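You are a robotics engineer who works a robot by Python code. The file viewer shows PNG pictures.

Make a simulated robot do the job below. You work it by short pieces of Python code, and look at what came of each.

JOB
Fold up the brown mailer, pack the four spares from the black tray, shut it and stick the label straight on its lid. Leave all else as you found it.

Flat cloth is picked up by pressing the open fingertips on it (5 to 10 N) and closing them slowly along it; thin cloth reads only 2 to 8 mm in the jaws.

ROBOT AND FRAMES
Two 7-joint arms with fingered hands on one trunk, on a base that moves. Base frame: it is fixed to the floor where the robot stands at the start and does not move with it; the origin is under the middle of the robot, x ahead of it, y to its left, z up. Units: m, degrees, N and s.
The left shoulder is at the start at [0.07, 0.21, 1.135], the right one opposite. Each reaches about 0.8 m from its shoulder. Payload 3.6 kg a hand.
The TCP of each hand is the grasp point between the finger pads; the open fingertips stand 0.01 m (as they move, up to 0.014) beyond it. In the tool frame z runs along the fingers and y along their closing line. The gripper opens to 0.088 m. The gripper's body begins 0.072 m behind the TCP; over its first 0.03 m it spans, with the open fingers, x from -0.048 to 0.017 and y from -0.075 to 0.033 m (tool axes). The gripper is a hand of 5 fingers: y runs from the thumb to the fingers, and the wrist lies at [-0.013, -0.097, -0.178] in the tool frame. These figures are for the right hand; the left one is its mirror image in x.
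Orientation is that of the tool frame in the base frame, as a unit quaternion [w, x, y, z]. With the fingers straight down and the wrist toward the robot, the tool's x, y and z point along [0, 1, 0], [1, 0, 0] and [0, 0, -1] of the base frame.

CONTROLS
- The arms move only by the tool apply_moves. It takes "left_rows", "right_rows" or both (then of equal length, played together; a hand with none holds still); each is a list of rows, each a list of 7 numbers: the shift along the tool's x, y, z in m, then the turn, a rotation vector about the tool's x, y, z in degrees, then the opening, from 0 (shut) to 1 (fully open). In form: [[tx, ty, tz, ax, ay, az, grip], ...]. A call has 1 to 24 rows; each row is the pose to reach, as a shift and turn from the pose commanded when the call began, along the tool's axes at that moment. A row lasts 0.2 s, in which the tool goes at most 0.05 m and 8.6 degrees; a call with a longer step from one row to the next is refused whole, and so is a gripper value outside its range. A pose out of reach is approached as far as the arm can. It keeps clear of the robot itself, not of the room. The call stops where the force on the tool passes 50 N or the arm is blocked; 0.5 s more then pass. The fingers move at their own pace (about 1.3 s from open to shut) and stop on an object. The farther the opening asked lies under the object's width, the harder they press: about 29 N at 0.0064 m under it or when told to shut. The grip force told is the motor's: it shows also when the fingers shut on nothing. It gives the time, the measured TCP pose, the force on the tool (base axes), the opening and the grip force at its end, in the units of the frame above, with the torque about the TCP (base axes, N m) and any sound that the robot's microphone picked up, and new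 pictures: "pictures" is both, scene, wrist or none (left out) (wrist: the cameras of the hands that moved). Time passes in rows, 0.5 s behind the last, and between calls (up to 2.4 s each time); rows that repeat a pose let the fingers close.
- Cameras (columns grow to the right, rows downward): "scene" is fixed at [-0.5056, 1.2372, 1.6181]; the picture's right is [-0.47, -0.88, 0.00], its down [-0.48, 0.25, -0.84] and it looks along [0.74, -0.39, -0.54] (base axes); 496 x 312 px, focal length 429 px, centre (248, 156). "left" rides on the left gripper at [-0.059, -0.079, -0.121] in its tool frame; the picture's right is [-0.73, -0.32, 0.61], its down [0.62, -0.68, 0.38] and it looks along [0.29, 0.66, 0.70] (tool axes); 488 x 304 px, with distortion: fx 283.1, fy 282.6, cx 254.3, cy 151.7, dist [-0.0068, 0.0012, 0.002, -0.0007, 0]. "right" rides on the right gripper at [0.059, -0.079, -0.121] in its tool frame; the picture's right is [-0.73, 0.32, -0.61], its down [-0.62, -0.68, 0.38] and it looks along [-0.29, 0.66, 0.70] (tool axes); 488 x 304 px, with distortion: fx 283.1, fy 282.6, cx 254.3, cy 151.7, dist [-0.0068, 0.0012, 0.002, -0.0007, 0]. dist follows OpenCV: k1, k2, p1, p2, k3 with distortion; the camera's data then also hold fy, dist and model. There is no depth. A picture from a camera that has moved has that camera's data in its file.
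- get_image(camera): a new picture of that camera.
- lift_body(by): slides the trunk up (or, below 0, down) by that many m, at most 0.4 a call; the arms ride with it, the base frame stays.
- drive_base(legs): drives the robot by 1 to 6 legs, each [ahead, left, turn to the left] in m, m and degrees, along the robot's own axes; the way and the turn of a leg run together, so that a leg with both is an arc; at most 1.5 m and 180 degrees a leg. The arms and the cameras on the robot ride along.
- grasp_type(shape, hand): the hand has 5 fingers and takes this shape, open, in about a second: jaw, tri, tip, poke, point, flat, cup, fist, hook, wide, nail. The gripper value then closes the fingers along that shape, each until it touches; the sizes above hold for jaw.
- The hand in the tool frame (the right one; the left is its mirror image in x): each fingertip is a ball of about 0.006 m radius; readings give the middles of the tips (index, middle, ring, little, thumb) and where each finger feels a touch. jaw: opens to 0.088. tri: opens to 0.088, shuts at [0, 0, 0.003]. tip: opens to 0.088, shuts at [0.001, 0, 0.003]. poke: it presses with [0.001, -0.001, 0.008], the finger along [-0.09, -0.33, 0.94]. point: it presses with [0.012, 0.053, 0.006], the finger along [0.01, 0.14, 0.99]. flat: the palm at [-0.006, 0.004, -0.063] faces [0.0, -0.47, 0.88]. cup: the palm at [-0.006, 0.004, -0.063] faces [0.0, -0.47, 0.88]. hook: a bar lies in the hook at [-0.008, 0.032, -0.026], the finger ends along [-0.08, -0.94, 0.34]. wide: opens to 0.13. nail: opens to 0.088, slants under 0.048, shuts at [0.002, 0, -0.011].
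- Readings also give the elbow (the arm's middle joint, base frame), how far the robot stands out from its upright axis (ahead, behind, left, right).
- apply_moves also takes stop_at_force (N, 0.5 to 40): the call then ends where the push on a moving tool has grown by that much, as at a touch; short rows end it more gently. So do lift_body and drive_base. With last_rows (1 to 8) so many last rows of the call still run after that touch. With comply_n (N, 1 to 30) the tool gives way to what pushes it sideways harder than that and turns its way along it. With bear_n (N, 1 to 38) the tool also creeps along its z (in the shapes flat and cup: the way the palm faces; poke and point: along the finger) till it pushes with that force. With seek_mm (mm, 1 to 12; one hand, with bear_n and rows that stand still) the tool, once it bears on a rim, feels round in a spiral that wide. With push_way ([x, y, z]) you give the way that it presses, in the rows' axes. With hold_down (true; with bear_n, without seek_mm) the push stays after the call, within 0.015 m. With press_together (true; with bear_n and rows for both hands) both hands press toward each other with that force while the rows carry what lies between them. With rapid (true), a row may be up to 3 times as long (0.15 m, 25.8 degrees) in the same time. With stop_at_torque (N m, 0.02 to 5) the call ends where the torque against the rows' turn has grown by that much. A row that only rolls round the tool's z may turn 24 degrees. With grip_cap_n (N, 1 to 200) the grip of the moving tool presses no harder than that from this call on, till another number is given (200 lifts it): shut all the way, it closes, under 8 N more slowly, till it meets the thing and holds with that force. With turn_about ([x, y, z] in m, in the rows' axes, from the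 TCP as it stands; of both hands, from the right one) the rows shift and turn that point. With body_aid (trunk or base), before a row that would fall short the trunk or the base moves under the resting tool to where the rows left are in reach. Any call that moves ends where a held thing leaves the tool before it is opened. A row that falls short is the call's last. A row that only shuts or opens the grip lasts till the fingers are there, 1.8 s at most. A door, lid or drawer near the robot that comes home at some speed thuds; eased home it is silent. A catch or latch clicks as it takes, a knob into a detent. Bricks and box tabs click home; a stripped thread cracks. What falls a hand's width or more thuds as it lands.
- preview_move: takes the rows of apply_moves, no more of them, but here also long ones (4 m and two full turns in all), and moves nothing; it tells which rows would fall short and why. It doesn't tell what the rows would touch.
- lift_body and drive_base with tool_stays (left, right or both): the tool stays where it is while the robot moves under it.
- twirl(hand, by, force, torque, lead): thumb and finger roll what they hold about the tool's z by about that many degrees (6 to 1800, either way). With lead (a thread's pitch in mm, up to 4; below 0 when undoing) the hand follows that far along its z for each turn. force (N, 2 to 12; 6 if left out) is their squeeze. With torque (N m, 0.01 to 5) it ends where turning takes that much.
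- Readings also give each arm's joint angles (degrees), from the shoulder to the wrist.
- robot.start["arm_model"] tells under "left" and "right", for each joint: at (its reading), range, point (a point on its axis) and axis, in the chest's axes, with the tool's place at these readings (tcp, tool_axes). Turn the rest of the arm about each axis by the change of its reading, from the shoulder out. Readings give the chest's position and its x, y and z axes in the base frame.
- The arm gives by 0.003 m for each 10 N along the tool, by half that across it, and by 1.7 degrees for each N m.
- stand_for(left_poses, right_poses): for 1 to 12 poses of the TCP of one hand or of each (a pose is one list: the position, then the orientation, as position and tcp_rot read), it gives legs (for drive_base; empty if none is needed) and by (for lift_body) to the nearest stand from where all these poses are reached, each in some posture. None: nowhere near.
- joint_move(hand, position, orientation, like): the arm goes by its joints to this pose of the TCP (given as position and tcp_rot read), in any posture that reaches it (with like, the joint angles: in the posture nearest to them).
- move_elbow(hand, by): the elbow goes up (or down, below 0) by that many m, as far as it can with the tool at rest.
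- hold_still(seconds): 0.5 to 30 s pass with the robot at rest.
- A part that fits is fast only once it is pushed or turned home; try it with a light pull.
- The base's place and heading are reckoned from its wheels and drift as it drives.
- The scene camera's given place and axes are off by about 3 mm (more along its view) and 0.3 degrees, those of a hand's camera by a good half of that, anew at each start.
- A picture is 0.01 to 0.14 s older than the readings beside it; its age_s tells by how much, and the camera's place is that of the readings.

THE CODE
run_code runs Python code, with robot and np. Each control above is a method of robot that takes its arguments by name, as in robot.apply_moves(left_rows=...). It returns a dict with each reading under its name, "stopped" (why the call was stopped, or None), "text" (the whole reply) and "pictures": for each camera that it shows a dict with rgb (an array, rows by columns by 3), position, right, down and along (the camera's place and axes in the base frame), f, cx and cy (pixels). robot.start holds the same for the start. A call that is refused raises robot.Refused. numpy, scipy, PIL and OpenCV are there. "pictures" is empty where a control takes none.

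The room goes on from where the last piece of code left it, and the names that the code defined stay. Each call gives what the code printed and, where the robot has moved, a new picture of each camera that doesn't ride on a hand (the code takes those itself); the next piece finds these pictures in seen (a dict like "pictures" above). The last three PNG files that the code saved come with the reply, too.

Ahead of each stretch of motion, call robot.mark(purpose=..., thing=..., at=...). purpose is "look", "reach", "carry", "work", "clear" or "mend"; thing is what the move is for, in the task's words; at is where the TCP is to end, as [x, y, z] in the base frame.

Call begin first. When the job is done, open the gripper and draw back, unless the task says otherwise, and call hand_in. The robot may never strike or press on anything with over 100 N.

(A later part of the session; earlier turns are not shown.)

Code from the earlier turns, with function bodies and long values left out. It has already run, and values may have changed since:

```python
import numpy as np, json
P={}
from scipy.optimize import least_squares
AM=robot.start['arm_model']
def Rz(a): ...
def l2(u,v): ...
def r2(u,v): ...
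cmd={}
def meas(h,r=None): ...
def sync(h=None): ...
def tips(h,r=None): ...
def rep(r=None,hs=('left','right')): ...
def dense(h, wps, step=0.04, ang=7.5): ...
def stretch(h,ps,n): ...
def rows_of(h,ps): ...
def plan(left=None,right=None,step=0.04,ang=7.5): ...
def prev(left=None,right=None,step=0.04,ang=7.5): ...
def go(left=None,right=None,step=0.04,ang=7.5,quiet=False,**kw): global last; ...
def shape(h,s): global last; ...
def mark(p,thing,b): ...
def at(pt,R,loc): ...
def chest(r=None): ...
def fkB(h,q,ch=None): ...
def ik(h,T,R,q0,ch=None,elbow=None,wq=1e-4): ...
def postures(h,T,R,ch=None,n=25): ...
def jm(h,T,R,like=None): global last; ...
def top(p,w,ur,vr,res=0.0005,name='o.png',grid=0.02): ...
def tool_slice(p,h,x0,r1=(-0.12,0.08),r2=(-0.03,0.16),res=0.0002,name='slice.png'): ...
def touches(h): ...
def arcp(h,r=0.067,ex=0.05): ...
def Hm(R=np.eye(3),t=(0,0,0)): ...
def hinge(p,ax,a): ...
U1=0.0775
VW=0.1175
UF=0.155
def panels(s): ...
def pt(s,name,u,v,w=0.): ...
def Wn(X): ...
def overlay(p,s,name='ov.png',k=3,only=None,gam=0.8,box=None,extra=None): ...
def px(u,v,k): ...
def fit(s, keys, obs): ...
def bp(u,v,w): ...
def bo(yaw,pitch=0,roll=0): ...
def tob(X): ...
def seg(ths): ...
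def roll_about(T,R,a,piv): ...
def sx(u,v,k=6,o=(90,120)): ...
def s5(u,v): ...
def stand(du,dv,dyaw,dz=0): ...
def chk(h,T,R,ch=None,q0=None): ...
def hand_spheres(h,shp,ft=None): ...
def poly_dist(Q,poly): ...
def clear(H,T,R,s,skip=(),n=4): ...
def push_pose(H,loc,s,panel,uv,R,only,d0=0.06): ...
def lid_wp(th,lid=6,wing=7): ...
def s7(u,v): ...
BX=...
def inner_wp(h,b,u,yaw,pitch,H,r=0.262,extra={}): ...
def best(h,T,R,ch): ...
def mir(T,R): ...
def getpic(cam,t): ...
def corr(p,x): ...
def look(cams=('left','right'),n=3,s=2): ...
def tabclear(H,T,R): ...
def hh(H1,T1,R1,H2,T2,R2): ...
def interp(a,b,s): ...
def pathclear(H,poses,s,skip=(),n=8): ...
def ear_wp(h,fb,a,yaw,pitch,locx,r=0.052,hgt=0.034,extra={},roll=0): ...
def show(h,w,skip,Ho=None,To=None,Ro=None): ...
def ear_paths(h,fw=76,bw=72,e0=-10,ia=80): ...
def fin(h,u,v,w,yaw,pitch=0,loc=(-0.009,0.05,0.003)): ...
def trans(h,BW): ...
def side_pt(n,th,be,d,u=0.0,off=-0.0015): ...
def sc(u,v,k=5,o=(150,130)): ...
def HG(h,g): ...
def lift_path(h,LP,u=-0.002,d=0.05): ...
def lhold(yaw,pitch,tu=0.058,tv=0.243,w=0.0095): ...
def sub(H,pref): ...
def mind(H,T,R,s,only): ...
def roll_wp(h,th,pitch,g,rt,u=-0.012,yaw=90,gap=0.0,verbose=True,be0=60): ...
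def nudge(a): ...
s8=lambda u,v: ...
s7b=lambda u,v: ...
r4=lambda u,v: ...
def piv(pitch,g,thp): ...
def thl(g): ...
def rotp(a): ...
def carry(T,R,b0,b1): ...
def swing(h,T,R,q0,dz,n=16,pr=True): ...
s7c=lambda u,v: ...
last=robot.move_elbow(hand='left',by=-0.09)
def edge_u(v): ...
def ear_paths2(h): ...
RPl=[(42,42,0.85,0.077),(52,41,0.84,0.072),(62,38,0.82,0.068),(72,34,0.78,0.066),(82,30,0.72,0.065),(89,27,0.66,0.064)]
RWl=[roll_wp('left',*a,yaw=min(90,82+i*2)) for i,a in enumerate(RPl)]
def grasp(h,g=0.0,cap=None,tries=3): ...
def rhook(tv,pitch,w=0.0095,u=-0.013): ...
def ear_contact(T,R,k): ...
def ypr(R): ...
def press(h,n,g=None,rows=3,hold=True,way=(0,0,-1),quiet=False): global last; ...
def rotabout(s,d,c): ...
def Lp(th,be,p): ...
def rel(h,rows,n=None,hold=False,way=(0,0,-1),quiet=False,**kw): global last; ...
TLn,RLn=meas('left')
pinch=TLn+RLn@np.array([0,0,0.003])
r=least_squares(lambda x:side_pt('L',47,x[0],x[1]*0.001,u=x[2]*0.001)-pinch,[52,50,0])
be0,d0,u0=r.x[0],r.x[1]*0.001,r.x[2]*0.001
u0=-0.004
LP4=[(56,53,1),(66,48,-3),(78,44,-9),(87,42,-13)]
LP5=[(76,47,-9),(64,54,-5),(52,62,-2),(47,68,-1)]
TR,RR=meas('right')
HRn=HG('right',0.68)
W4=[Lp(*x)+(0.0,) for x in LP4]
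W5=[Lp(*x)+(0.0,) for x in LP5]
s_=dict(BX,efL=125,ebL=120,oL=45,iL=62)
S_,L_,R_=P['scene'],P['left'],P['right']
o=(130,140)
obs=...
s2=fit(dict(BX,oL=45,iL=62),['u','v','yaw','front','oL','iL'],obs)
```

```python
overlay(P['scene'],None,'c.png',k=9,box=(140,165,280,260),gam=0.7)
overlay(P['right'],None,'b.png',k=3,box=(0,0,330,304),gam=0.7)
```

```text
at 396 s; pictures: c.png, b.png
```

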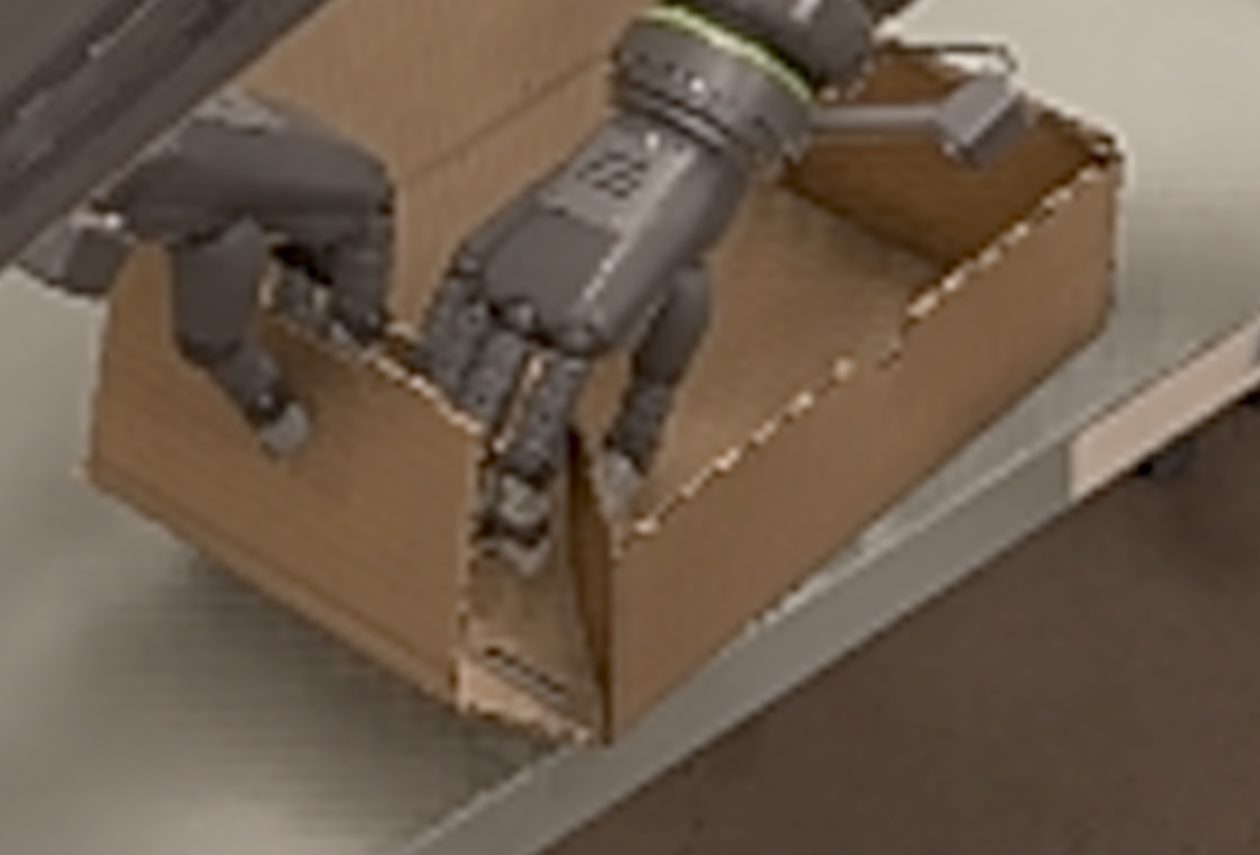

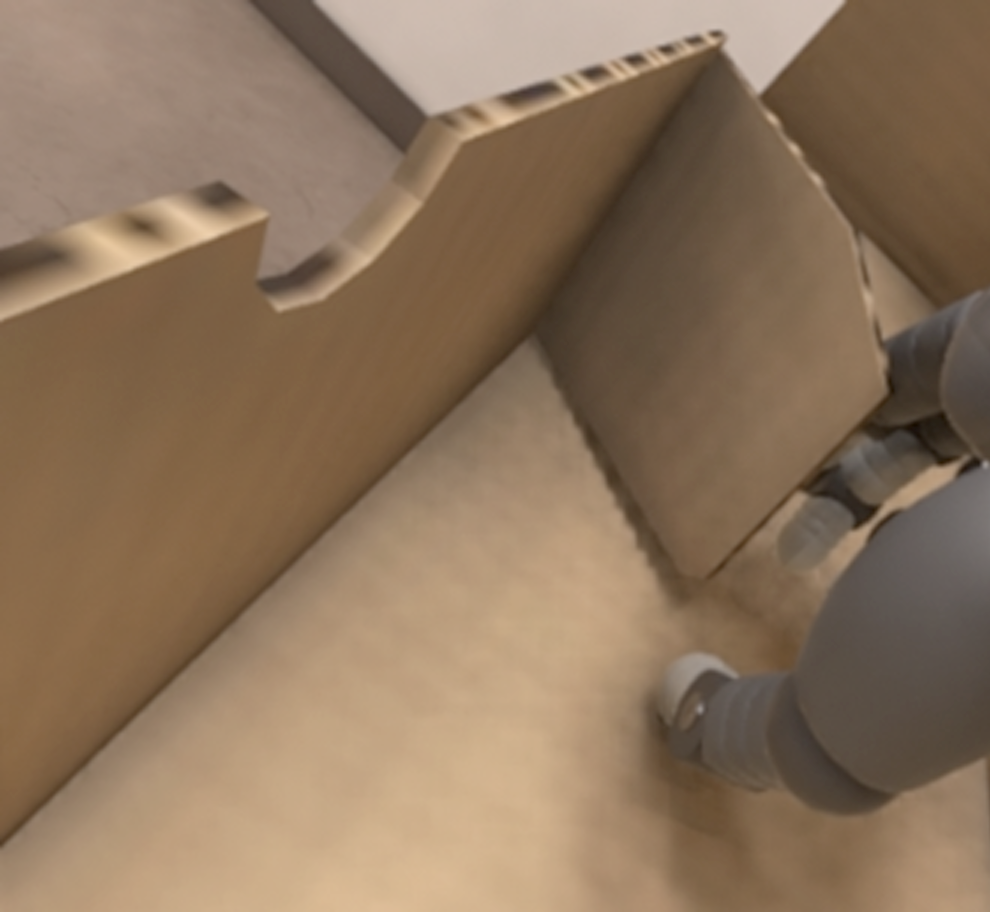

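```python
o=(140,165)
obs=[(S_,sc(615,548,9,o),'front',(-UF,VW,-0.0015)),(S_,sc(606,744,9,o),'front',(-U1+0.002,VW+0.002,-0.003)),(S_,sc(1116,160,9,o),'front',(-UF,-VW,-0.0015)),(S_,sc(1108,325,9,o),'front',(-U1,-VW,-0.003)),
(S_,sc(462,705,9,o),'oL',(-0.078,0.1985,-0.0015)),(S_,sc(80,475,9,o),'oL',(0.078,0.1985,-0.0015)),(S_,sc(482,432,9,o),'iL',(-0.072,0.2815,-0.0015)),
(L_,px(808,342,2),'oL',(-0.078,0.1985,-0.003)),(L_,px(648,175,2),'iL',(-0.072,0.2815,-0.003)),
(R_,px(533,335,3),'base',(-U1,VW)),(R_,px(0,845,3),'base',(-U1,0.1),(-U1,0.0)),(R_,px(722,45,3),'front',(-UF,VW,0)),(R_,px(268,217,3),'front',(-UF,-0.0105)),(R_,px(468,142,3),'front',(-UF,0.0105)),
(R_,px(706,578,3),'efL',(-0.083,0.191)),(R_,px(888,385,3),'efL',(-0.138,0.191))]
s2=fit(dict(BX,oL=45,iL=62,efL=125,ebL=120),['u','v','yaw','front','oL','iL','efL'],obs)
overlay(P['right'],s2,'b.png',k=2); overlay(P['scene'],s2,'c.png',k=6,box=(130,140,290,280)); overlay(P['left'],s2,'a.png',k=2)
```

```text
{'u': -0.0693, 'v': 0.0069, 'yaw': 8.5266, 'front': 85.2088, 'oL': 44.8094, 'iL': 60.8938, 'efL': 128.6632} res [ 2.6 -1.4  3.1 -0.4  1.5 -2.3  0.5 -0.   1.6  0.2  0.5  0.2  0.5 -0.1
 -1.9  1.1 -0.7  1.5 -3.5 -1.6  1.2  0.5 -5.9  3.4 -1.2 -3.1 -1.4 -2.
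  3.   3.   2.2]
at 396 s; pictures: b.png, c.png, a.png
```

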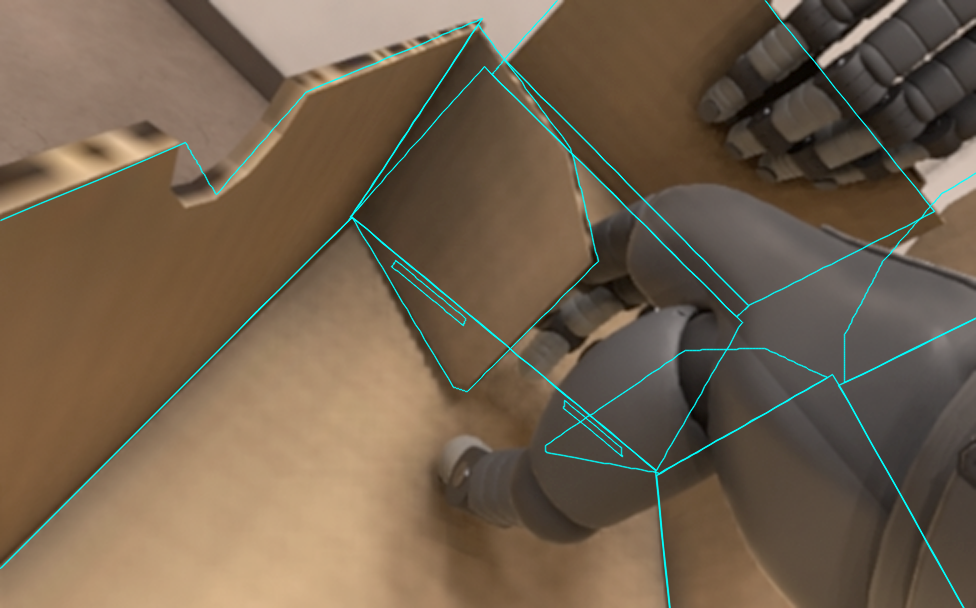

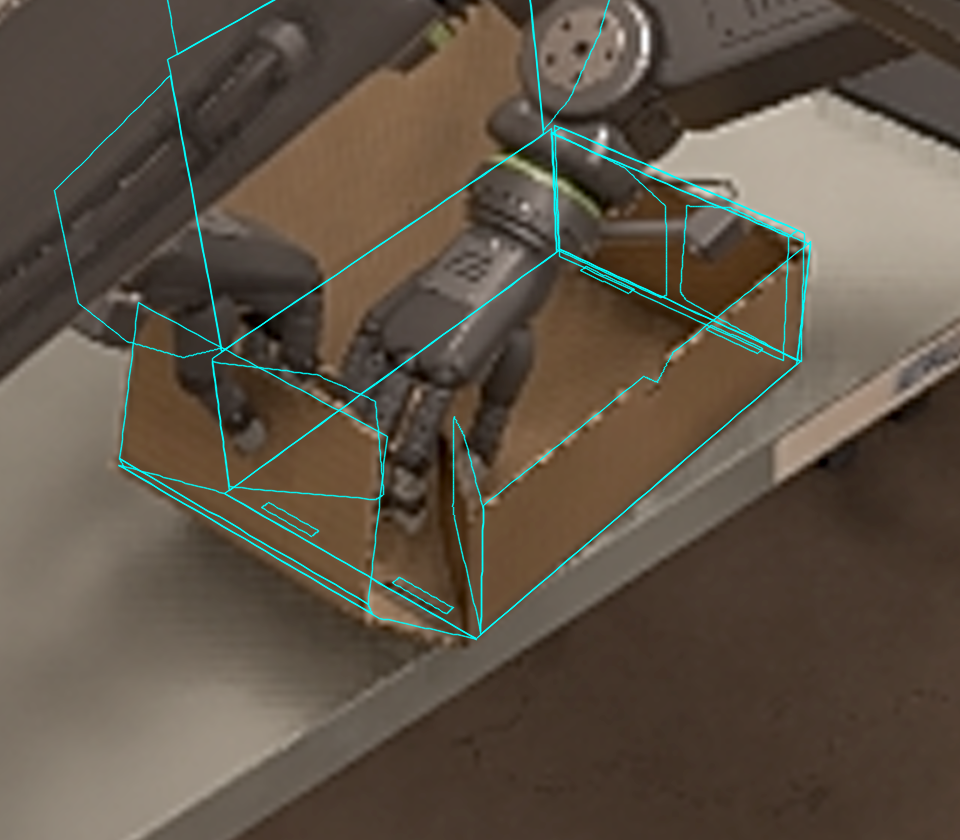

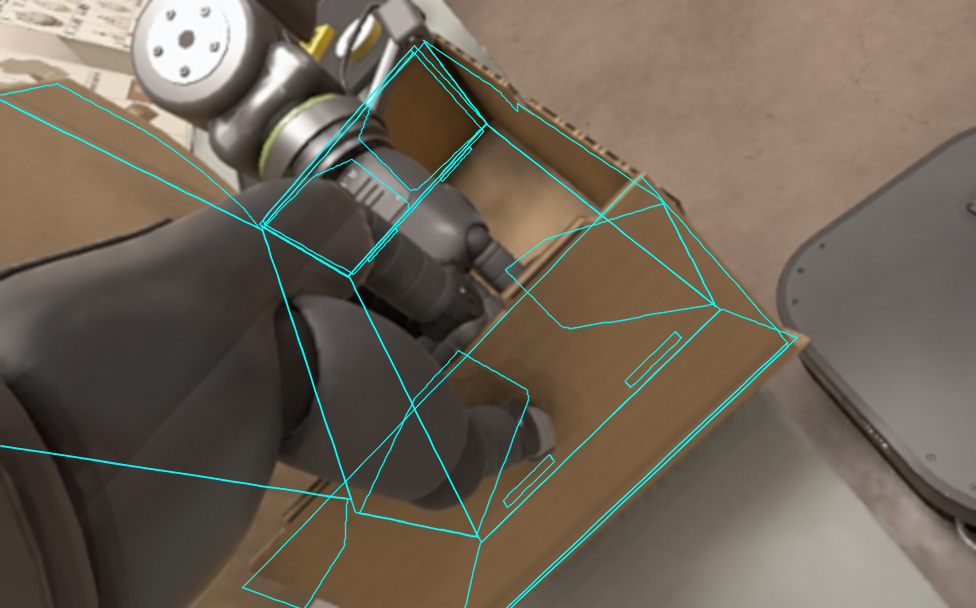

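```python
BX.update(u=-0.0693,v=0.008,yaw=8.5,front=85,back=89,oL=45,iL=78,efL=88,ebL=88)
def mkroll(yaw=(90,)*6):
    return [roll_wp('left',*x,yaw=y) for x,y in zip(RPl,yaw)]
RWl=mkroll()
for T,R,g in RWl: q=chk('left',T,R)
T0,R0L=cmd['left']; Mb=Rz(BX['yaw'])
L_pre=roll_wp('left',42,42,0.85,0.077,gap=0.014)
b0=tob(T0); print(b0)
rel_path=[(T0+Mb@[0,0.0,0.002],R0L,0.25),(bp(-0.004,b0[1]-0.004,b0[2]+0.022),bo(-97,1),0.4),(bp(-0.006,b0[1]+0.004,0.165),bo(-94,10),0.55),(bp(-0.01,0.2,0.16),bo(-92,26),0.72),(bp(-0.012,0.205,0.115),bo(-90,38),0.85),L_pre]
sB=dict(BX)
for i in range(len(rel_path)-1):
    g=rel_path[i+1][2]; pathclear(HG('left',g),rel_path[i:i+2],sB)
print(tob(L_pre[0]))
prev(left=rel_path+RWl,step=0.025)
```

```text
th 42 p 42 g 0.85 T [-0.012  0.154  0.079] thumb th_1.0 oL 0.078 | beta 109.0 f0_1.0 iL d 0.073 tip [0.109 0.1  ] tab (0.041, 'th_1.0')
th 52 p 41 g 0.84 T [-0.012  0.142  0.085] thumb th_1.0 oL 0.073 | beta 103.0 f0_1.0 iL d 0.071 tip [0.095 0.105] tab (0.0474, 'th_1.0')
th 62 p 38 g 0.82 T [-0.012  0.13   0.088] thumb th_1.0 oL 0.068 | beta 98.0 f0_1.0 iL d 0.069 tip [0.08  0.105] tab (0.0521, 'th_1.0')
th 72 p 34 g 0.78 T [-0.012  0.119  0.089] thumb th_1.0 oL 0.067 | beta 94.0 f0_1.0 iL d 0.064 tip [0.065 0.102] tab (0.0563, 'th_1.0')
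th 82 p 30 g 0.72 T [-0.012  0.108  0.089] thumb th_1.0 oL 0.066 | beta 89.0 f0_1.0 iL d 0.057 tip [0.049 0.098] tab (0.0595, 'th_1.0')
th 89 p 27 g 0.66 T [-0.012  0.102  0.088] thumb th_1.0 oL 0.065 | beta 88.0 f0_1.0 iL d 0.05 tip [0.038 0.09 ] tab (0.0603, 'th_1.0')
left [-4, 36, -21, 78, 124, -67, -114] 0.0 [-0.37  0.38  0.29]
left [-4, 36, -22, 81, 123, -64, -111] 0.0 [-0.37  0.38  0.3 ]
left [-4, 37, -25, 85, 120, -59, -107] 0.0 [-0.37  0.39  0.3 ]
left [-2, 40, -29, 89, 116, -54, -101] 0.0 [-0.36  0.4   0.3 ]
left [0, 42, -33, 93, 112, -49, -95] 0.0 [-0.35  0.4   0.31]
left [3, 43, -38, 95, 108, -45, -90] 0.0 [-0.34  0.41  0.32]
th 42 p 42 g 0.85 T [-0.012  0.163  0.069] thumb th_1.0 oL 0.078 | beta 114.0 f0_1.0 iL d 0.059 tip [0.105 0.094] tab (0.0306, 'th_1.0')
[-0.01003375  0.15841221  0.11232632]
  seg 0 (-0.0035, 'iL', 'f0_0.8', [-0.019, 0.283, 0.003]) tab (0.1009, 'f1_1.0')
  seg 0 (0.0039, 'iL', 'f0_1.0', [-0.013, 0.289, 0.006]) tab (0.1214, 'th_1.0')
  seg 0 (0.0305, 'iL', 'f0_1.0', [-0.014, 0.314, -0.02]) tab (0.1326, 'th_1.0')
  seg 0 (0.0233, 'iL', 'f1_1.0', [-0.003, 0.271, -0.032]) tab (0.0791, 'th_1.0')
  seg 0 (-0.0069, 'iL', 'f0_0.6', [-0.017, 0.259, -0.003]) tab (0.0306, 'th_1.0')
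[-0.012       0.16332435  0.06867446]
18 rows; every row is in reach
left fingertips at the last pose, as now bent (base frame): [[0.324, 0.957, 0.904], [0.337, 0.964, 0.904], [0.348, 0.972, 0.906], [0.357, 0.983, 0.915], [0.324, 0.967, 0.901]]
at 396 s; pictures: scene
```

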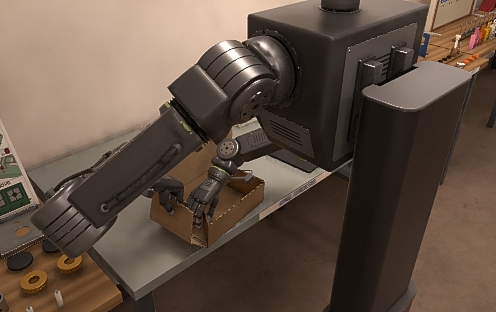

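```python
mark('clear','mailer left inner wall',rel_path[4][0])
go(left=[rel_path[0]+(0.004,)]*1+[rel_path[0],rel_path[1]+(0.01,)]+rel_path[2:5],step=0.022,ang=6)
look(('left','right','scene')); s_=dict(BX,efL=128,ebL=122); overlay(P['right'],s_,'b.png',k=2); overlay(P['scene'],s_,'c.png',k=6,box=(130,140,290,280)); overlay(P['left'],s_,'a.png',k=2)
print('R tips',tob(tips('right')).round(3).tolist())
```

```text
t 399.7 stopped: None
  left T [-0.1117  0.2105  0.1113] ypr [-80.4  38.1  -0.4] F [-0.9  0.3 -0.1] w 0.0761 ff 0.0 q [-4, 54, -32, 87, 141, -58, -117] elb [-0.37  0.45  0.36]
  right T [-0.0953  0.0731  0.0171] ypr [100.5  18.3   0.7] F [ 1.3 -4.2 16.4] w 0.0364 ff 0.8 q [28, 13, -68, 64, 97, -47, -88] elb [-0.24 -0.25  0.29]
  | right_still pressing with: 16
  | right_touch: [[0.0126, 0.0259, -0.0444], -, -, [-0.0438, 0.0222, -0.0454], [0.0029, -0.0171, 0.0093]]
  | left joints allow a turn about the tool's z of: [100.0, -100.0]
R tips [[-0.022, 0.096, 0.024], [-0.009, 0.094, 0.022], [0.008, 0.09, 0.024], [0.019, 0.107, 0.042], [-0.015, 0.055, 0.012]]
at 400 s; pictures: scene, b.png, c.png, a.png
```

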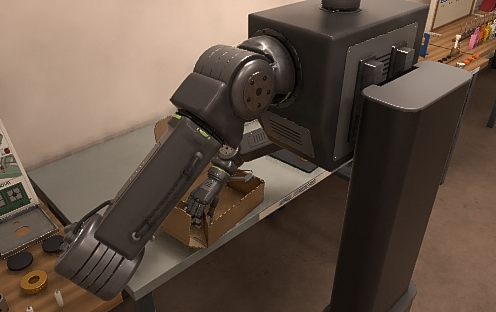

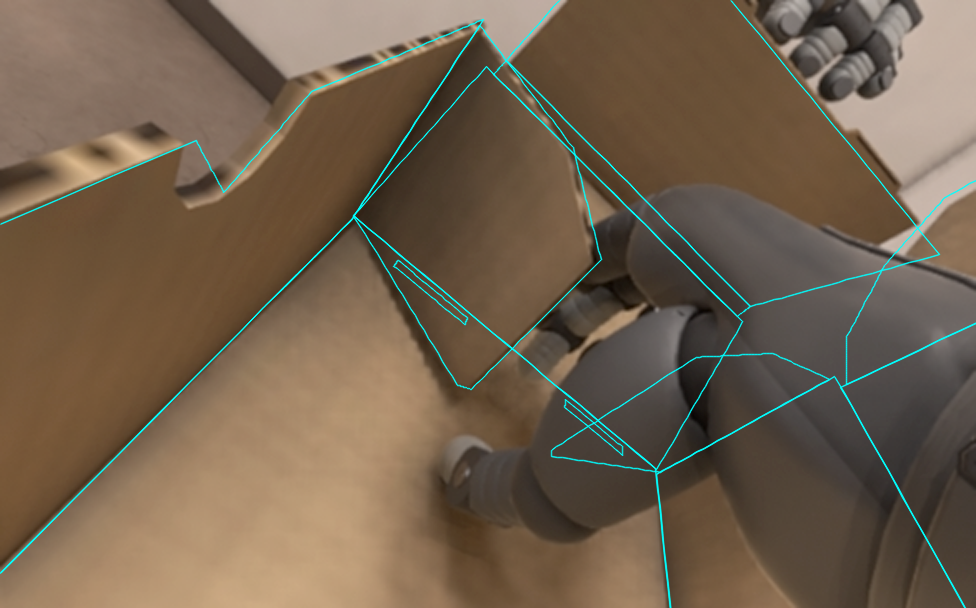

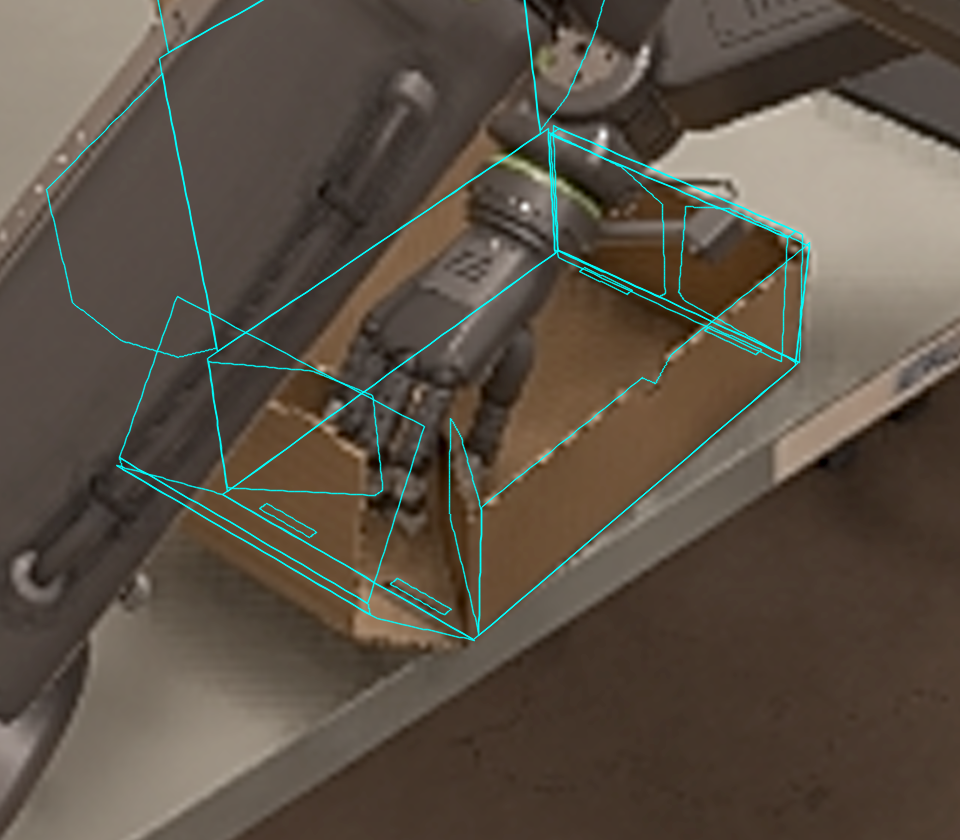

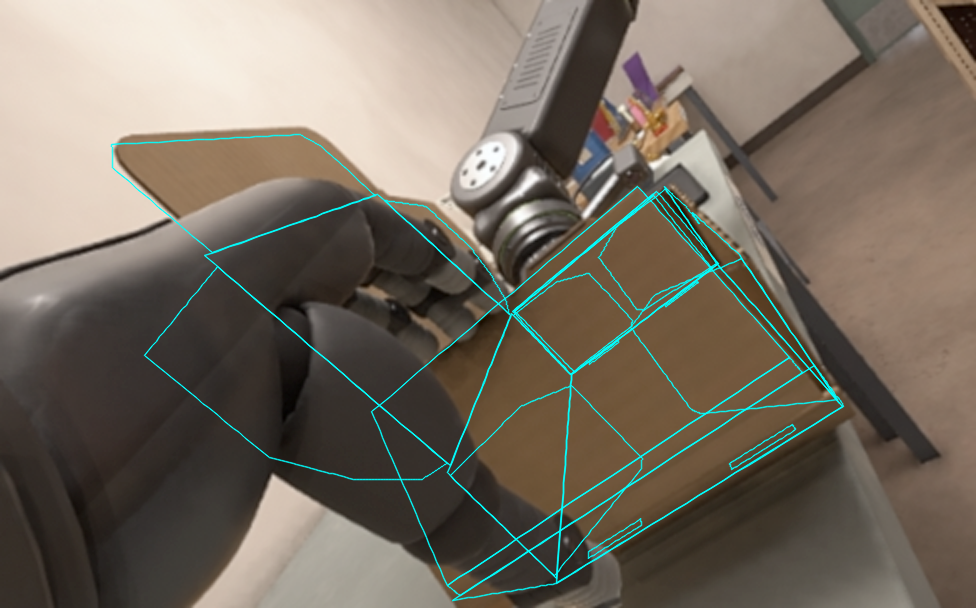

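```python
S_,L_,R_=P['scene'],P['left'],P['right']; o=(130,140)
obs=[(S_,sc(355,636,6,o),'oL',(-0.078,0.1985,-0.0015)),(S_,sc(365,458,6,o),'iL',(-0.072,0.2815,-0.0015)),(L_,px(845,415,2),'oL',(-0.078,0.1985,-0.003)),(L_,px(668,188,2),'iL',(-0.072,0.2815,-0.003)),(R_,px(915,218,2),'iL',(0.072,0.2815))]
s3=fit(dict(BX),['oL','iL'],obs)
A=[roll_wp('left',34,50,1.0,0.074,gap=0.012,be0=40),roll_wp('left',34,50,1.0,0.074,be0=40),roll_wp('left',42,52,1.0,0.074,be0=40),roll_wp('left',50,53,1.0,0.073,be0=40)]
for T,R,g in A: chk('left',T,R)
print(AM['left']['range'])
pathclear(HG('left',1.0),[cmd['left'],A[0]],s3)
prev(left=A,step=0.02)
```

```text
{'oL': 36.4963, 'iL': 71.4501} res [  1.5   2.    1.7   0.9   1.8  -4.8 -12.    3.8  -7.    2.8]
th 34 p 50 g 1.0 T [-0.012  0.163  0.065] thumb th_1.0 oL 0.075 | beta 112.0 f0_1.0 iL d 0.075 tip [0.12  0.098] tab (0.02, 'th_1.0')
th 34 p 50 g 1.0 T [-0.012  0.156  0.075] thumb th_1.0 oL 0.075 | beta 97.0 f0_0.8 iL d 0.081 tip [0.134 0.113] tab (0.0299, 'th_1.0')
th 42 p 52 g 1.0 T [-0.012  0.152  0.085] thumb th_1.0 oL 0.075 | beta 86.0 f0_0.8 iL d 0.08 tip [0.13  0.124] tab (0.0389, 'th_1.0')
th 50 p 53 g 1.0 T [-0.012  0.145  0.093] thumb th_1.0 oL 0.074 | beta 81.0 f0_0.9 iL d 0.081 tip [0.119 0.129] tab (0.0463, 'th_1.0')
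left [3, 38, -34, 64, 142, -73, -129] 0.0 [-0.34  0.39  0.3 ]
left [3, 39, -34, 68, 143, -71, -127] 0.0 [-0.34  0.39  0.3 ]
left [2, 39, -33, 69, 144, -71, -127] 0.0 [-0.35  0.39  0.3 ]
left [2, 39, -33, 71, 144, -71, -126] 0.0 [-0.35  0.39  0.3 ]
[[-66.0, 170.0], [-23.0, 147.0], [-147.0, 147.0], [2.0, 144.0], [-164.0, 164.0], [-81.0, 81.0], [-172.0, 172.0]]
  seg 0 (-0.0073, 'iL', 'f0_0.5', [-0.018, 0.275, -0.002]) tab (0.02, 'th_1.0')
7 rows; every row is in reach
left fingertips at the last pose, as now bent (base frame): [[0.316, 0.973, 0.944], [0.329, 0.98, 0.943], [0.341, 0.988, 0.946], [0.347, 1.004, 0.953], [0.297, 1.023, 0.874]]
at 400 s; pictures: scene
```

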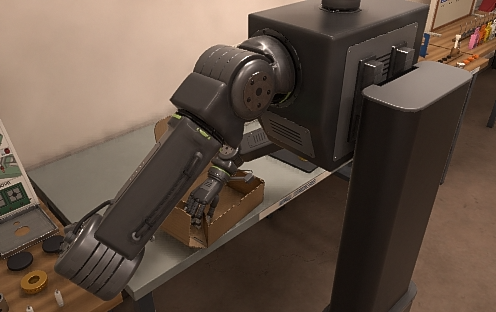

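```python
A=[roll_wp('left',36,50,1.0,0.076,gap=0.006,be0=40),roll_wp('left',40,54,1.0,0.076,be0=40),roll_wp('left',47,56,1.0,0.076,be0=40)]
sA=dict(BX,oL=47,iL=78)
def ear_ang(H,T,R,k):
    for a in np.arange(145,60,-1.):
        if mind(H,T,R,dict(sA,**{k:a}),(k,))[0]<0: return a
def rp(tv,w,p,g,u=-0.015):
    R=bo(91,p); return at(bp(u,tv,w),R,thl(g)),R,g
RO=[rp(0.055,0.011,18,0.4),rp(0.055,0.011,18,0.7),rp(0.055,0.011,18,0.9),rp(0.055,0.022,18,0.9),rp(0.053,0.036,18,0.9),rp(0.045,0.05,18,0.9),rp(0.03,0.058,17,0.9),rp(-0.01,0.055,12,0.95)]
for T,R,g in RO:
    H=HG('right',g); print(tob(T).round(3),g,'ears',ear_ang(H,T,R,'efL'),ear_ang(H,T,R,'ebL'),mind(H,T,R,sA,('oL','iL','sL'))[:3],hh(HG('left',1.0),*A[-1][:2],H,T,R))
```

```text
th 36 p 50 g 1.0 T [-0.012  0.16   0.074] thumb th_1.0 oL 0.076 | beta 106.0 f0_1.0 iL d 0.079 tip [0.121 0.104] tab (0.0286, 'th_1.0')
th 40 p 54 g 1.0 T [-0.012  0.156  0.086] thumb th_1.0 oL 0.077 | beta 84.0 f0_0.8 iL d 0.08 tip [0.137 0.126] tab (0.0381, 'th_1.0')
th 47 p 56 g 1.0 T [-0.012  0.152  0.094] thumb th_1.0 oL 0.077 | beta 74.0 f0_0.8 iL d 0.08 tip [0.134 0.135] tab (0.0456, 'th_1.0')
[-0.015  0.078  0.021] 0.4 ears 123.0 122.0 (0.0195, 'oL', 'f1_1.0') (0.0424, 'f1_1.0', 'f1_0.0')
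[-0.016  0.091  0.025] 0.7 ears 109.0 104.0 (0.0069, 'oL', 'f1_1.0') (0.0313, 'f1_1.0', 'f1_0.0')
[-0.016  0.1    0.028] 0.9 ears 97.0 88.0 (-0.0, 'oL', 'f1_1.0') (0.0231, 'th_1.0', 'f1_0.9')
[-0.016  0.1    0.039] 0.9 ears 89.0 81.0 (0.0075, 'oL', 'f1_1.0') (0.0152, 'f1_1.0', 'f1_0.0')
[-0.016  0.098  0.053] 0.9 ears 82.0 77.0 (0.0049, 'iL', 'f1_0.5') (0.0039, 'f1_1.0', 'f1_0.1')
[-0.016  0.09   0.067] 0.9 ears 82.0 None (0.0035, 'iL', 'f1_0.5') (-0.0024, 'f1_1.0', 'f1_0.2')
[-0.016  0.075  0.074] 0.9 ears None None (0.0114, 'iL', 'f1_0.5') (0.002, 'f1_1.0', 'f1_0.5')
[-0.016  0.038  0.067] 0.95 ears 124.0 None (0.0443, 'iL', 'f1_0.5') (0.0322, 'f1_1.0', 'f1_0.5')
at 400 s; pictures: none, as the robot has not moved
```

```python
RO=[rp(0.055,0.011,18,0.4),rp(0.055,0.011,19,0.8),rp(0.056,0.022,22,0.8),rp(0.055,0.034,26,0.8),rp(0.048,0.045,28,0.8),rp(0.03,0.054,27,0.8),rp(-0.005,0.056,20,0.88),rp(-0.06,0.04,8,1.0,u=-0.008)]
for T,R,g in RO:
    H=HG('right',g); print(tob(T).round(3),g,'ears',ear_ang(H,T,R,'efL'),ear_ang(H,T,R,'ebL'),mind(H,T,R,sA,('oL','iL','sL'))[:3],hh(HG('left',1.0),*A[-1][:2],H,T,R),mind(H,T,R,sA,('oR','iR','sR','front','back','lid'))[:3],'tipw',tob(T+R@np.array([0.005,0.006+0.043*g,0.003])).round(3))
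TH3n=(bp(-0.004,-0.042,0.016),bo(90,1))
prev(right=RO[1:]+[TH3n])
chk('right',*TH3n)
```

```text
[-0.015  0.078  0.021] 0.4 ears 123.0 122.0 (0.0195, 'oL', 'f1_1.0') (0.0424, 'f1_1.0', 'f1_0.0') (0.0162, 'front', 'cam') tipw [-0.021  0.101  0.025]
[-0.016  0.095  0.027] 0.8 ears 103.0 96.0 (0.0046, 'oL', 'f1_1.0') (0.028, 'f1_1.0', 'f1_0.0') (0.0202, 'front', 'cam') tipw [-0.021  0.134  0.037]
[-0.016  0.095  0.04 ] 0.8 ears 95.0 90.0 (0.0152, 'oL', 'f1_1.0') (0.0181, 'f1_1.0', 'f1_0.1') (0.0266, 'front', 'cam') tipw [-0.021  0.134  0.052]
[-0.016  0.093  0.055] 0.8 ears 89.0 83.0 (0.0131, 'iL', 'f1_0.5') (0.0088, 'f1_1.0', 'f1_0.2') (0.0322, 'front', 'cam') tipw [-0.021  0.13   0.07 ]
[-0.016  0.085  0.067] 0.8 ears None None (0.0134, 'iL', 'f1_0.5') (0.0046, 'f1_1.0', 'f1_0.5') (0.0397, 'front', 'cam') tipw [-0.021  0.122  0.083]
[-0.016  0.067  0.075] 0.8 ears None None (0.0253, 'iL', 'f1_0.6') (0.0137, 'f1_1.0', 'f1_0.5') (0.0428, 'lid', 'wrist') tipw [-0.021  0.105  0.091]
[-0.016  0.038  0.074] 0.88 ears None None (0.0482, 'iL', 'f1_0.6') (0.0355, 'f1_1.0', 'f1_0.6') (0.0448, 'lid', 'wrist') tipw [-0.021  0.08   0.086]
[-0.009 -0.009  0.049] 1.0 ears None None (0.0878, 'oL', 'f1_1.0') (0.0796, 'f1_1.0', 'f1_0.5') (0.0398, 'iR', 'th_0.6') tipw [-0.015  0.04   0.053]
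10 rows; every row is in reach
right fingertips at the last pose, as now bent (base frame): [[0.376, 0.858, 0.823], [0.389, 0.862, 0.823], [0.405, 0.864, 0.826], [0.407, 0.888, 0.84], [0.398, 0.821, 0.824]]
right [34, 25, -72, 75, 81, -49, -70] 0.0 [-0.23 -0.32  0.31]
at 400 s; pictures: scene
```

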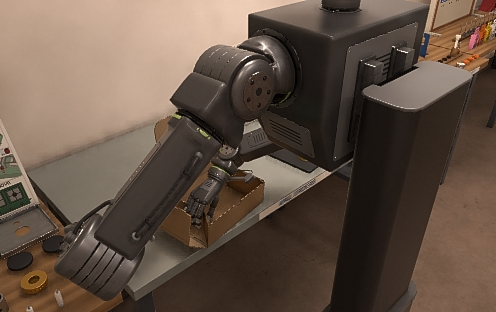

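```python
A0=roll_wp('left',36,54,1.0,0.076,gap=0.005,be0=40)
Ap=(A0[0]+Rz(BX['yaw'])@[0,0.022,0.008],bo(-90,50),1.0)
pathclear(HG('left',1.0),[cmd['left'],Ap,A0],s3)
mark('reach','mailer left wall',A[-1][0])
go(left=[Ap,A0+(0.01,),A[1]+(0.007,),A[2]+(0.007,)],step=0.018,ang=5)
look(('left','right','scene')); s_=dict(sA,efL=128,ebL=122); overlay(P['right'],s_,'b.png',k=2); overlay(P['scene'],s_,'c.png',k=6,box=(130,140,290,280)); overlay(P['left'],s_,'a.png',k=2)
print('L tips',tob(tips('left')).round(3).tolist())
```

```text
th 36 p 54 g 1.0 T [-0.012  0.162  0.077] thumb th_1.0 oL 0.077 | beta 101.0 f0_1.0 iL d 0.08 tip [0.126 0.11 ] tab (0.0294, 'th_1.0')
  seg 0 (-0.0052, 'iL', 'f0_0.8', [-0.017, 0.281, -0.004]) tab (0.0395, 'th_1.0')
  seg 1 (-0.0073, 'iL', 'f0_0.5', [-0.018, 0.28, -0.003]) tab (0.0294, 'th_1.0')
t 402.4 stopped: None
  left T [-0.102   0.1558  0.0896] ypr [-80.7  56.1  -0.3] F [ 0.4 -0.4  0.2] w 0.0832 ff 0.1 q [2, 37, -32, 67, 146, -74, -128] elb [-0.35  0.39  0.3 ]
  right T [-0.0951  0.0735  0.0166] ypr [100.5  18.3   0.7] F [ 2.2 -4.1 17.6] w 0.0375 ff 1.1 q [28, 13, -68, 64, 97, -47, -88] elb [-0.24 -0.25  0.29]
  | left_touch: [-, -, -, -, [0.0009, -0.0432, -0.0003]]
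  | right_still pressing with: 16
  | right_touch: [[0.013, 0.0255, -0.0446], -, -, [-0.0423, 0.0222, -0.0458], [0.0032, -0.0168, 0.0085]]
  | left joints allow a turn about the tool's z of: [50.0, -120.0]
L tips [[-0.016, 0.121, 0.129], [-0.001, 0.121, 0.129], [0.013, 0.123, 0.131], [0.026, 0.138, 0.138], [-0.011, 0.179, 0.047]]
at 402 s; pictures: scene, b.png, c.png, a.png
```

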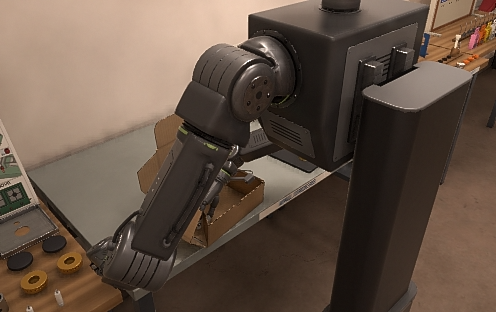

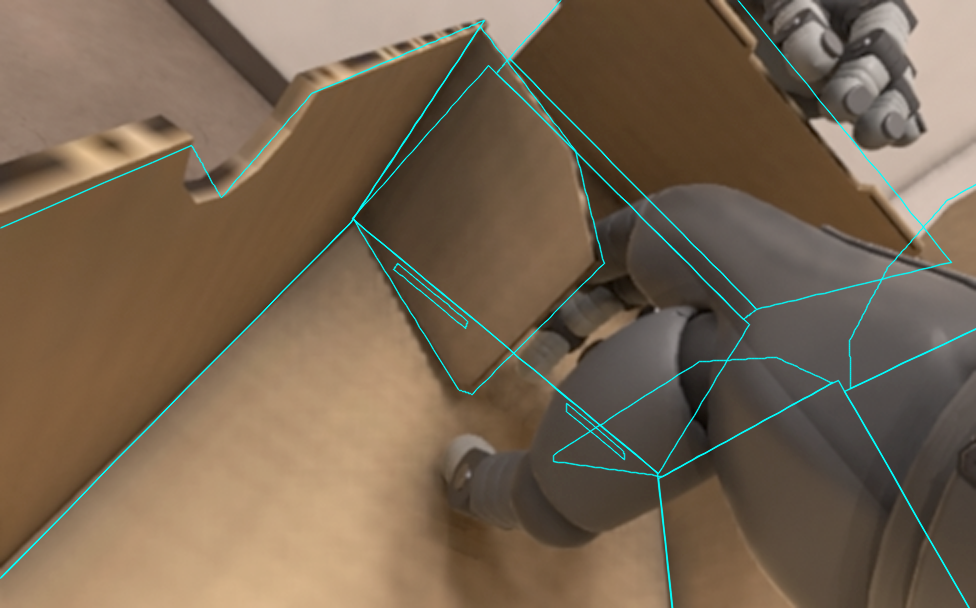

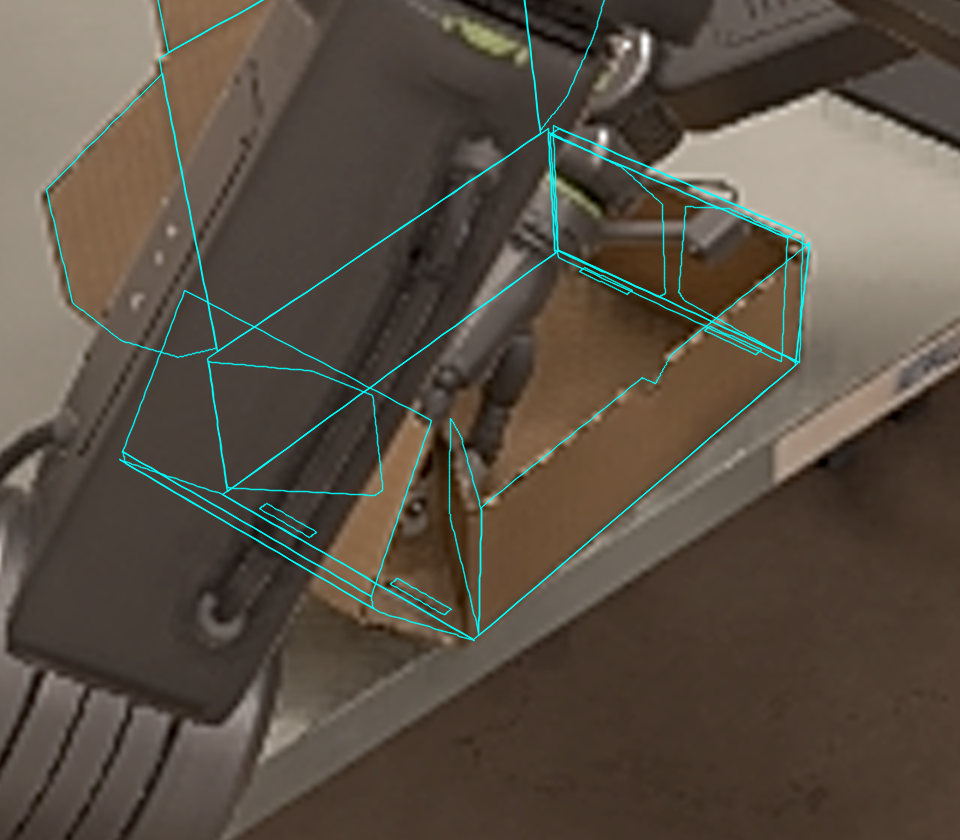

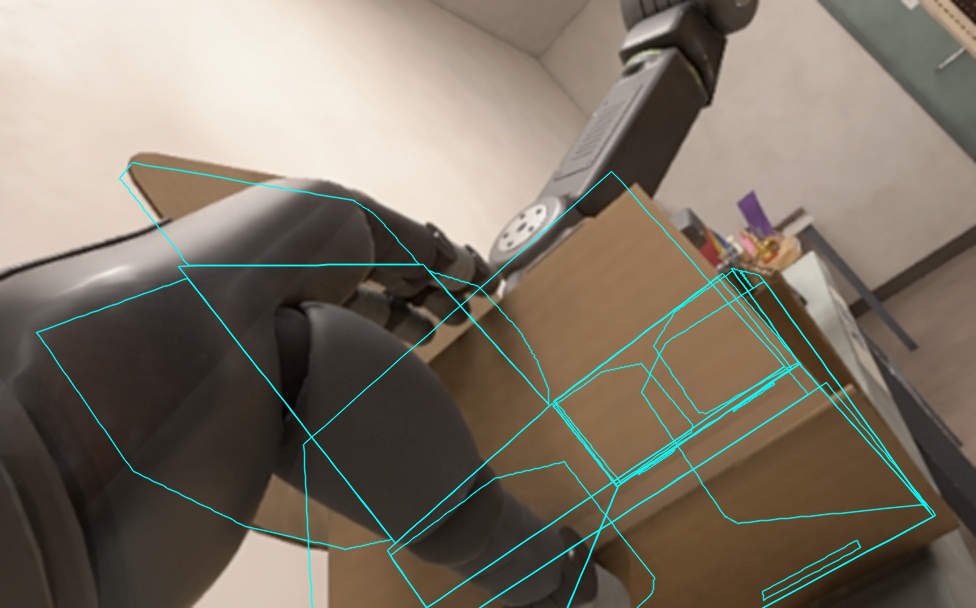

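```python
sync('left')
go(left=[(A[2][0]+[0,0,0.001],A[2][1],1.0)],step=0.004,quiet=True)
mark('clear','mailer left ears',TH3n[0])
rel('right',[[0,0.0175*k/4,0,0,0,0,0.55+0.25*k/4] for k in (1,2,3,4)],n=9,quiet=True)
rep(last); print('R tips',tob(tips('right')).round(3).tolist())
look(('right',)); overlay(P['right'],dict(sA,efL=103,ebL=96),'b.png',k=2)
```

```text
t 405.0 stopped: None
  left T [-0.1051  0.1589  0.0964] ypr [-81.3  56.2  -0.2] F [ 0.4  0.6 -0.3] w 0.0819 ff 0.1 q [1, 38, -32, 69, 146, -74, -127] elb [-0.35  0.39  0.3 ]
  right T [-0.0982  0.0922  0.0254] ypr [100.4  17.7   0.8] F [-0.6  1.  22.4] w 0.0736 ff 5.2 q [29, 12, -69, 66, 94, -46, -84] elb [-0.24 -0.25  0.29]
  | right_touch: [[0.0098, 0.0286, -0.0401], -, -, [-0.0405, 0.0216, -0.0419], [0.0044, -0.0475, 0.0084]]
  | right joints allow a turn about the tool's z of: [90.0, -70.0]
R tips [[-0.023, 0.129, 0.035], [-0.008, 0.126, 0.035], [0.005, 0.126, 0.037], [0.018, 0.124, 0.049], [-0.015, 0.049, 0.01]]
at 405 s; pictures: scene, right.png, b.png
```

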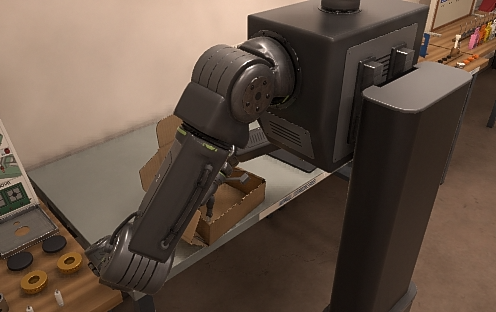

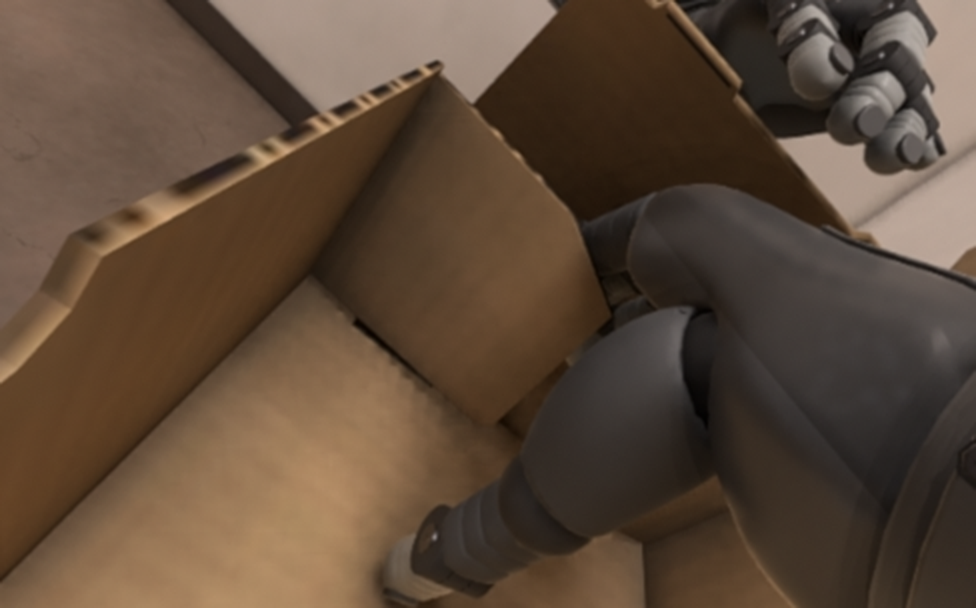

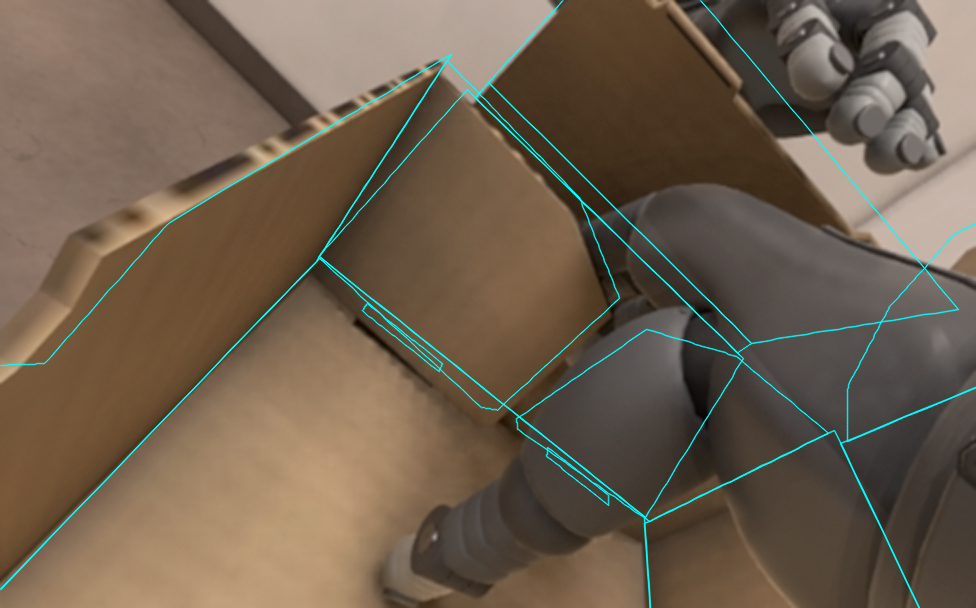

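```python
BX.update(v=0.002,u=-0.0683)
RO=[rp(0.056,0.022,22,0.8),rp(0.055,0.034,26,0.8),rp(0.046,0.046,28,0.8),rp(0.028,0.054,26,0.8),rp(-0.005,0.056,20,0.88),rp(-0.06,0.045,8,1.0,u=-0.008)]
TH3n=(bp(-0.004,-0.04,0.03),bo(90,1),1.0)
for T,R,g in RO: print(hh(HG('left',1.0),*meas('left'),HG('right',g),T,R))
go(right=[RO[0]+(0.01,),RO[1]+(0.01,),RO[2]+(0.012,)]+RO[3:]+[TH3n],step=0.022,ang=6)
look(('left','right','scene')); s_=dict(BX,oL=46,iL=80,efL=85,ebL=87); overlay(P['right'],s_,'b.png',k=2); overlay(P['scene'],s_,'c.png',k=6,box=(130,140,290,280)); overlay(P['left'],s_,'a.png',k=2)
```

```text
(0.025, 'f1_1.0', 'f1_0.2')
(0.0153, 'f1_1.0', 'f1_0.4')
(0.0124, 'f1_1.0', 'f1_0.5')
(0.0235, 'f1_1.0', 'f1_0.5')
(0.0443, 'f1_1.0', 'f1_0.6')
(0.0863, 'f1_1.0', 'f1_0.5')
t 410.6 stopped: None
  left T [-0.1043  0.1589  0.0956] ypr [-81.2  56.2  -0.3] F [0.4 0.5 1.1] w 0.0819 ff 0.1 q [1, 38, -32, 69, 146, -74, -128] elb [-0.35  0.39  0.3 ]
  right T [-0.0676 -0.0411  0.0275] ypr [98.5  1.7  0.1] F [-0.5  0.8 -0.8] w 0.0869 ff 0.2 q [34, 28, -71, 79, 82, -50, -69] elb [-0.23 -0.33  0.32]
  | right joints allow a turn about the tool's z of: [130.0, -140.0]
at 411 s; pictures: scene, b.png, c.png, a.png
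```

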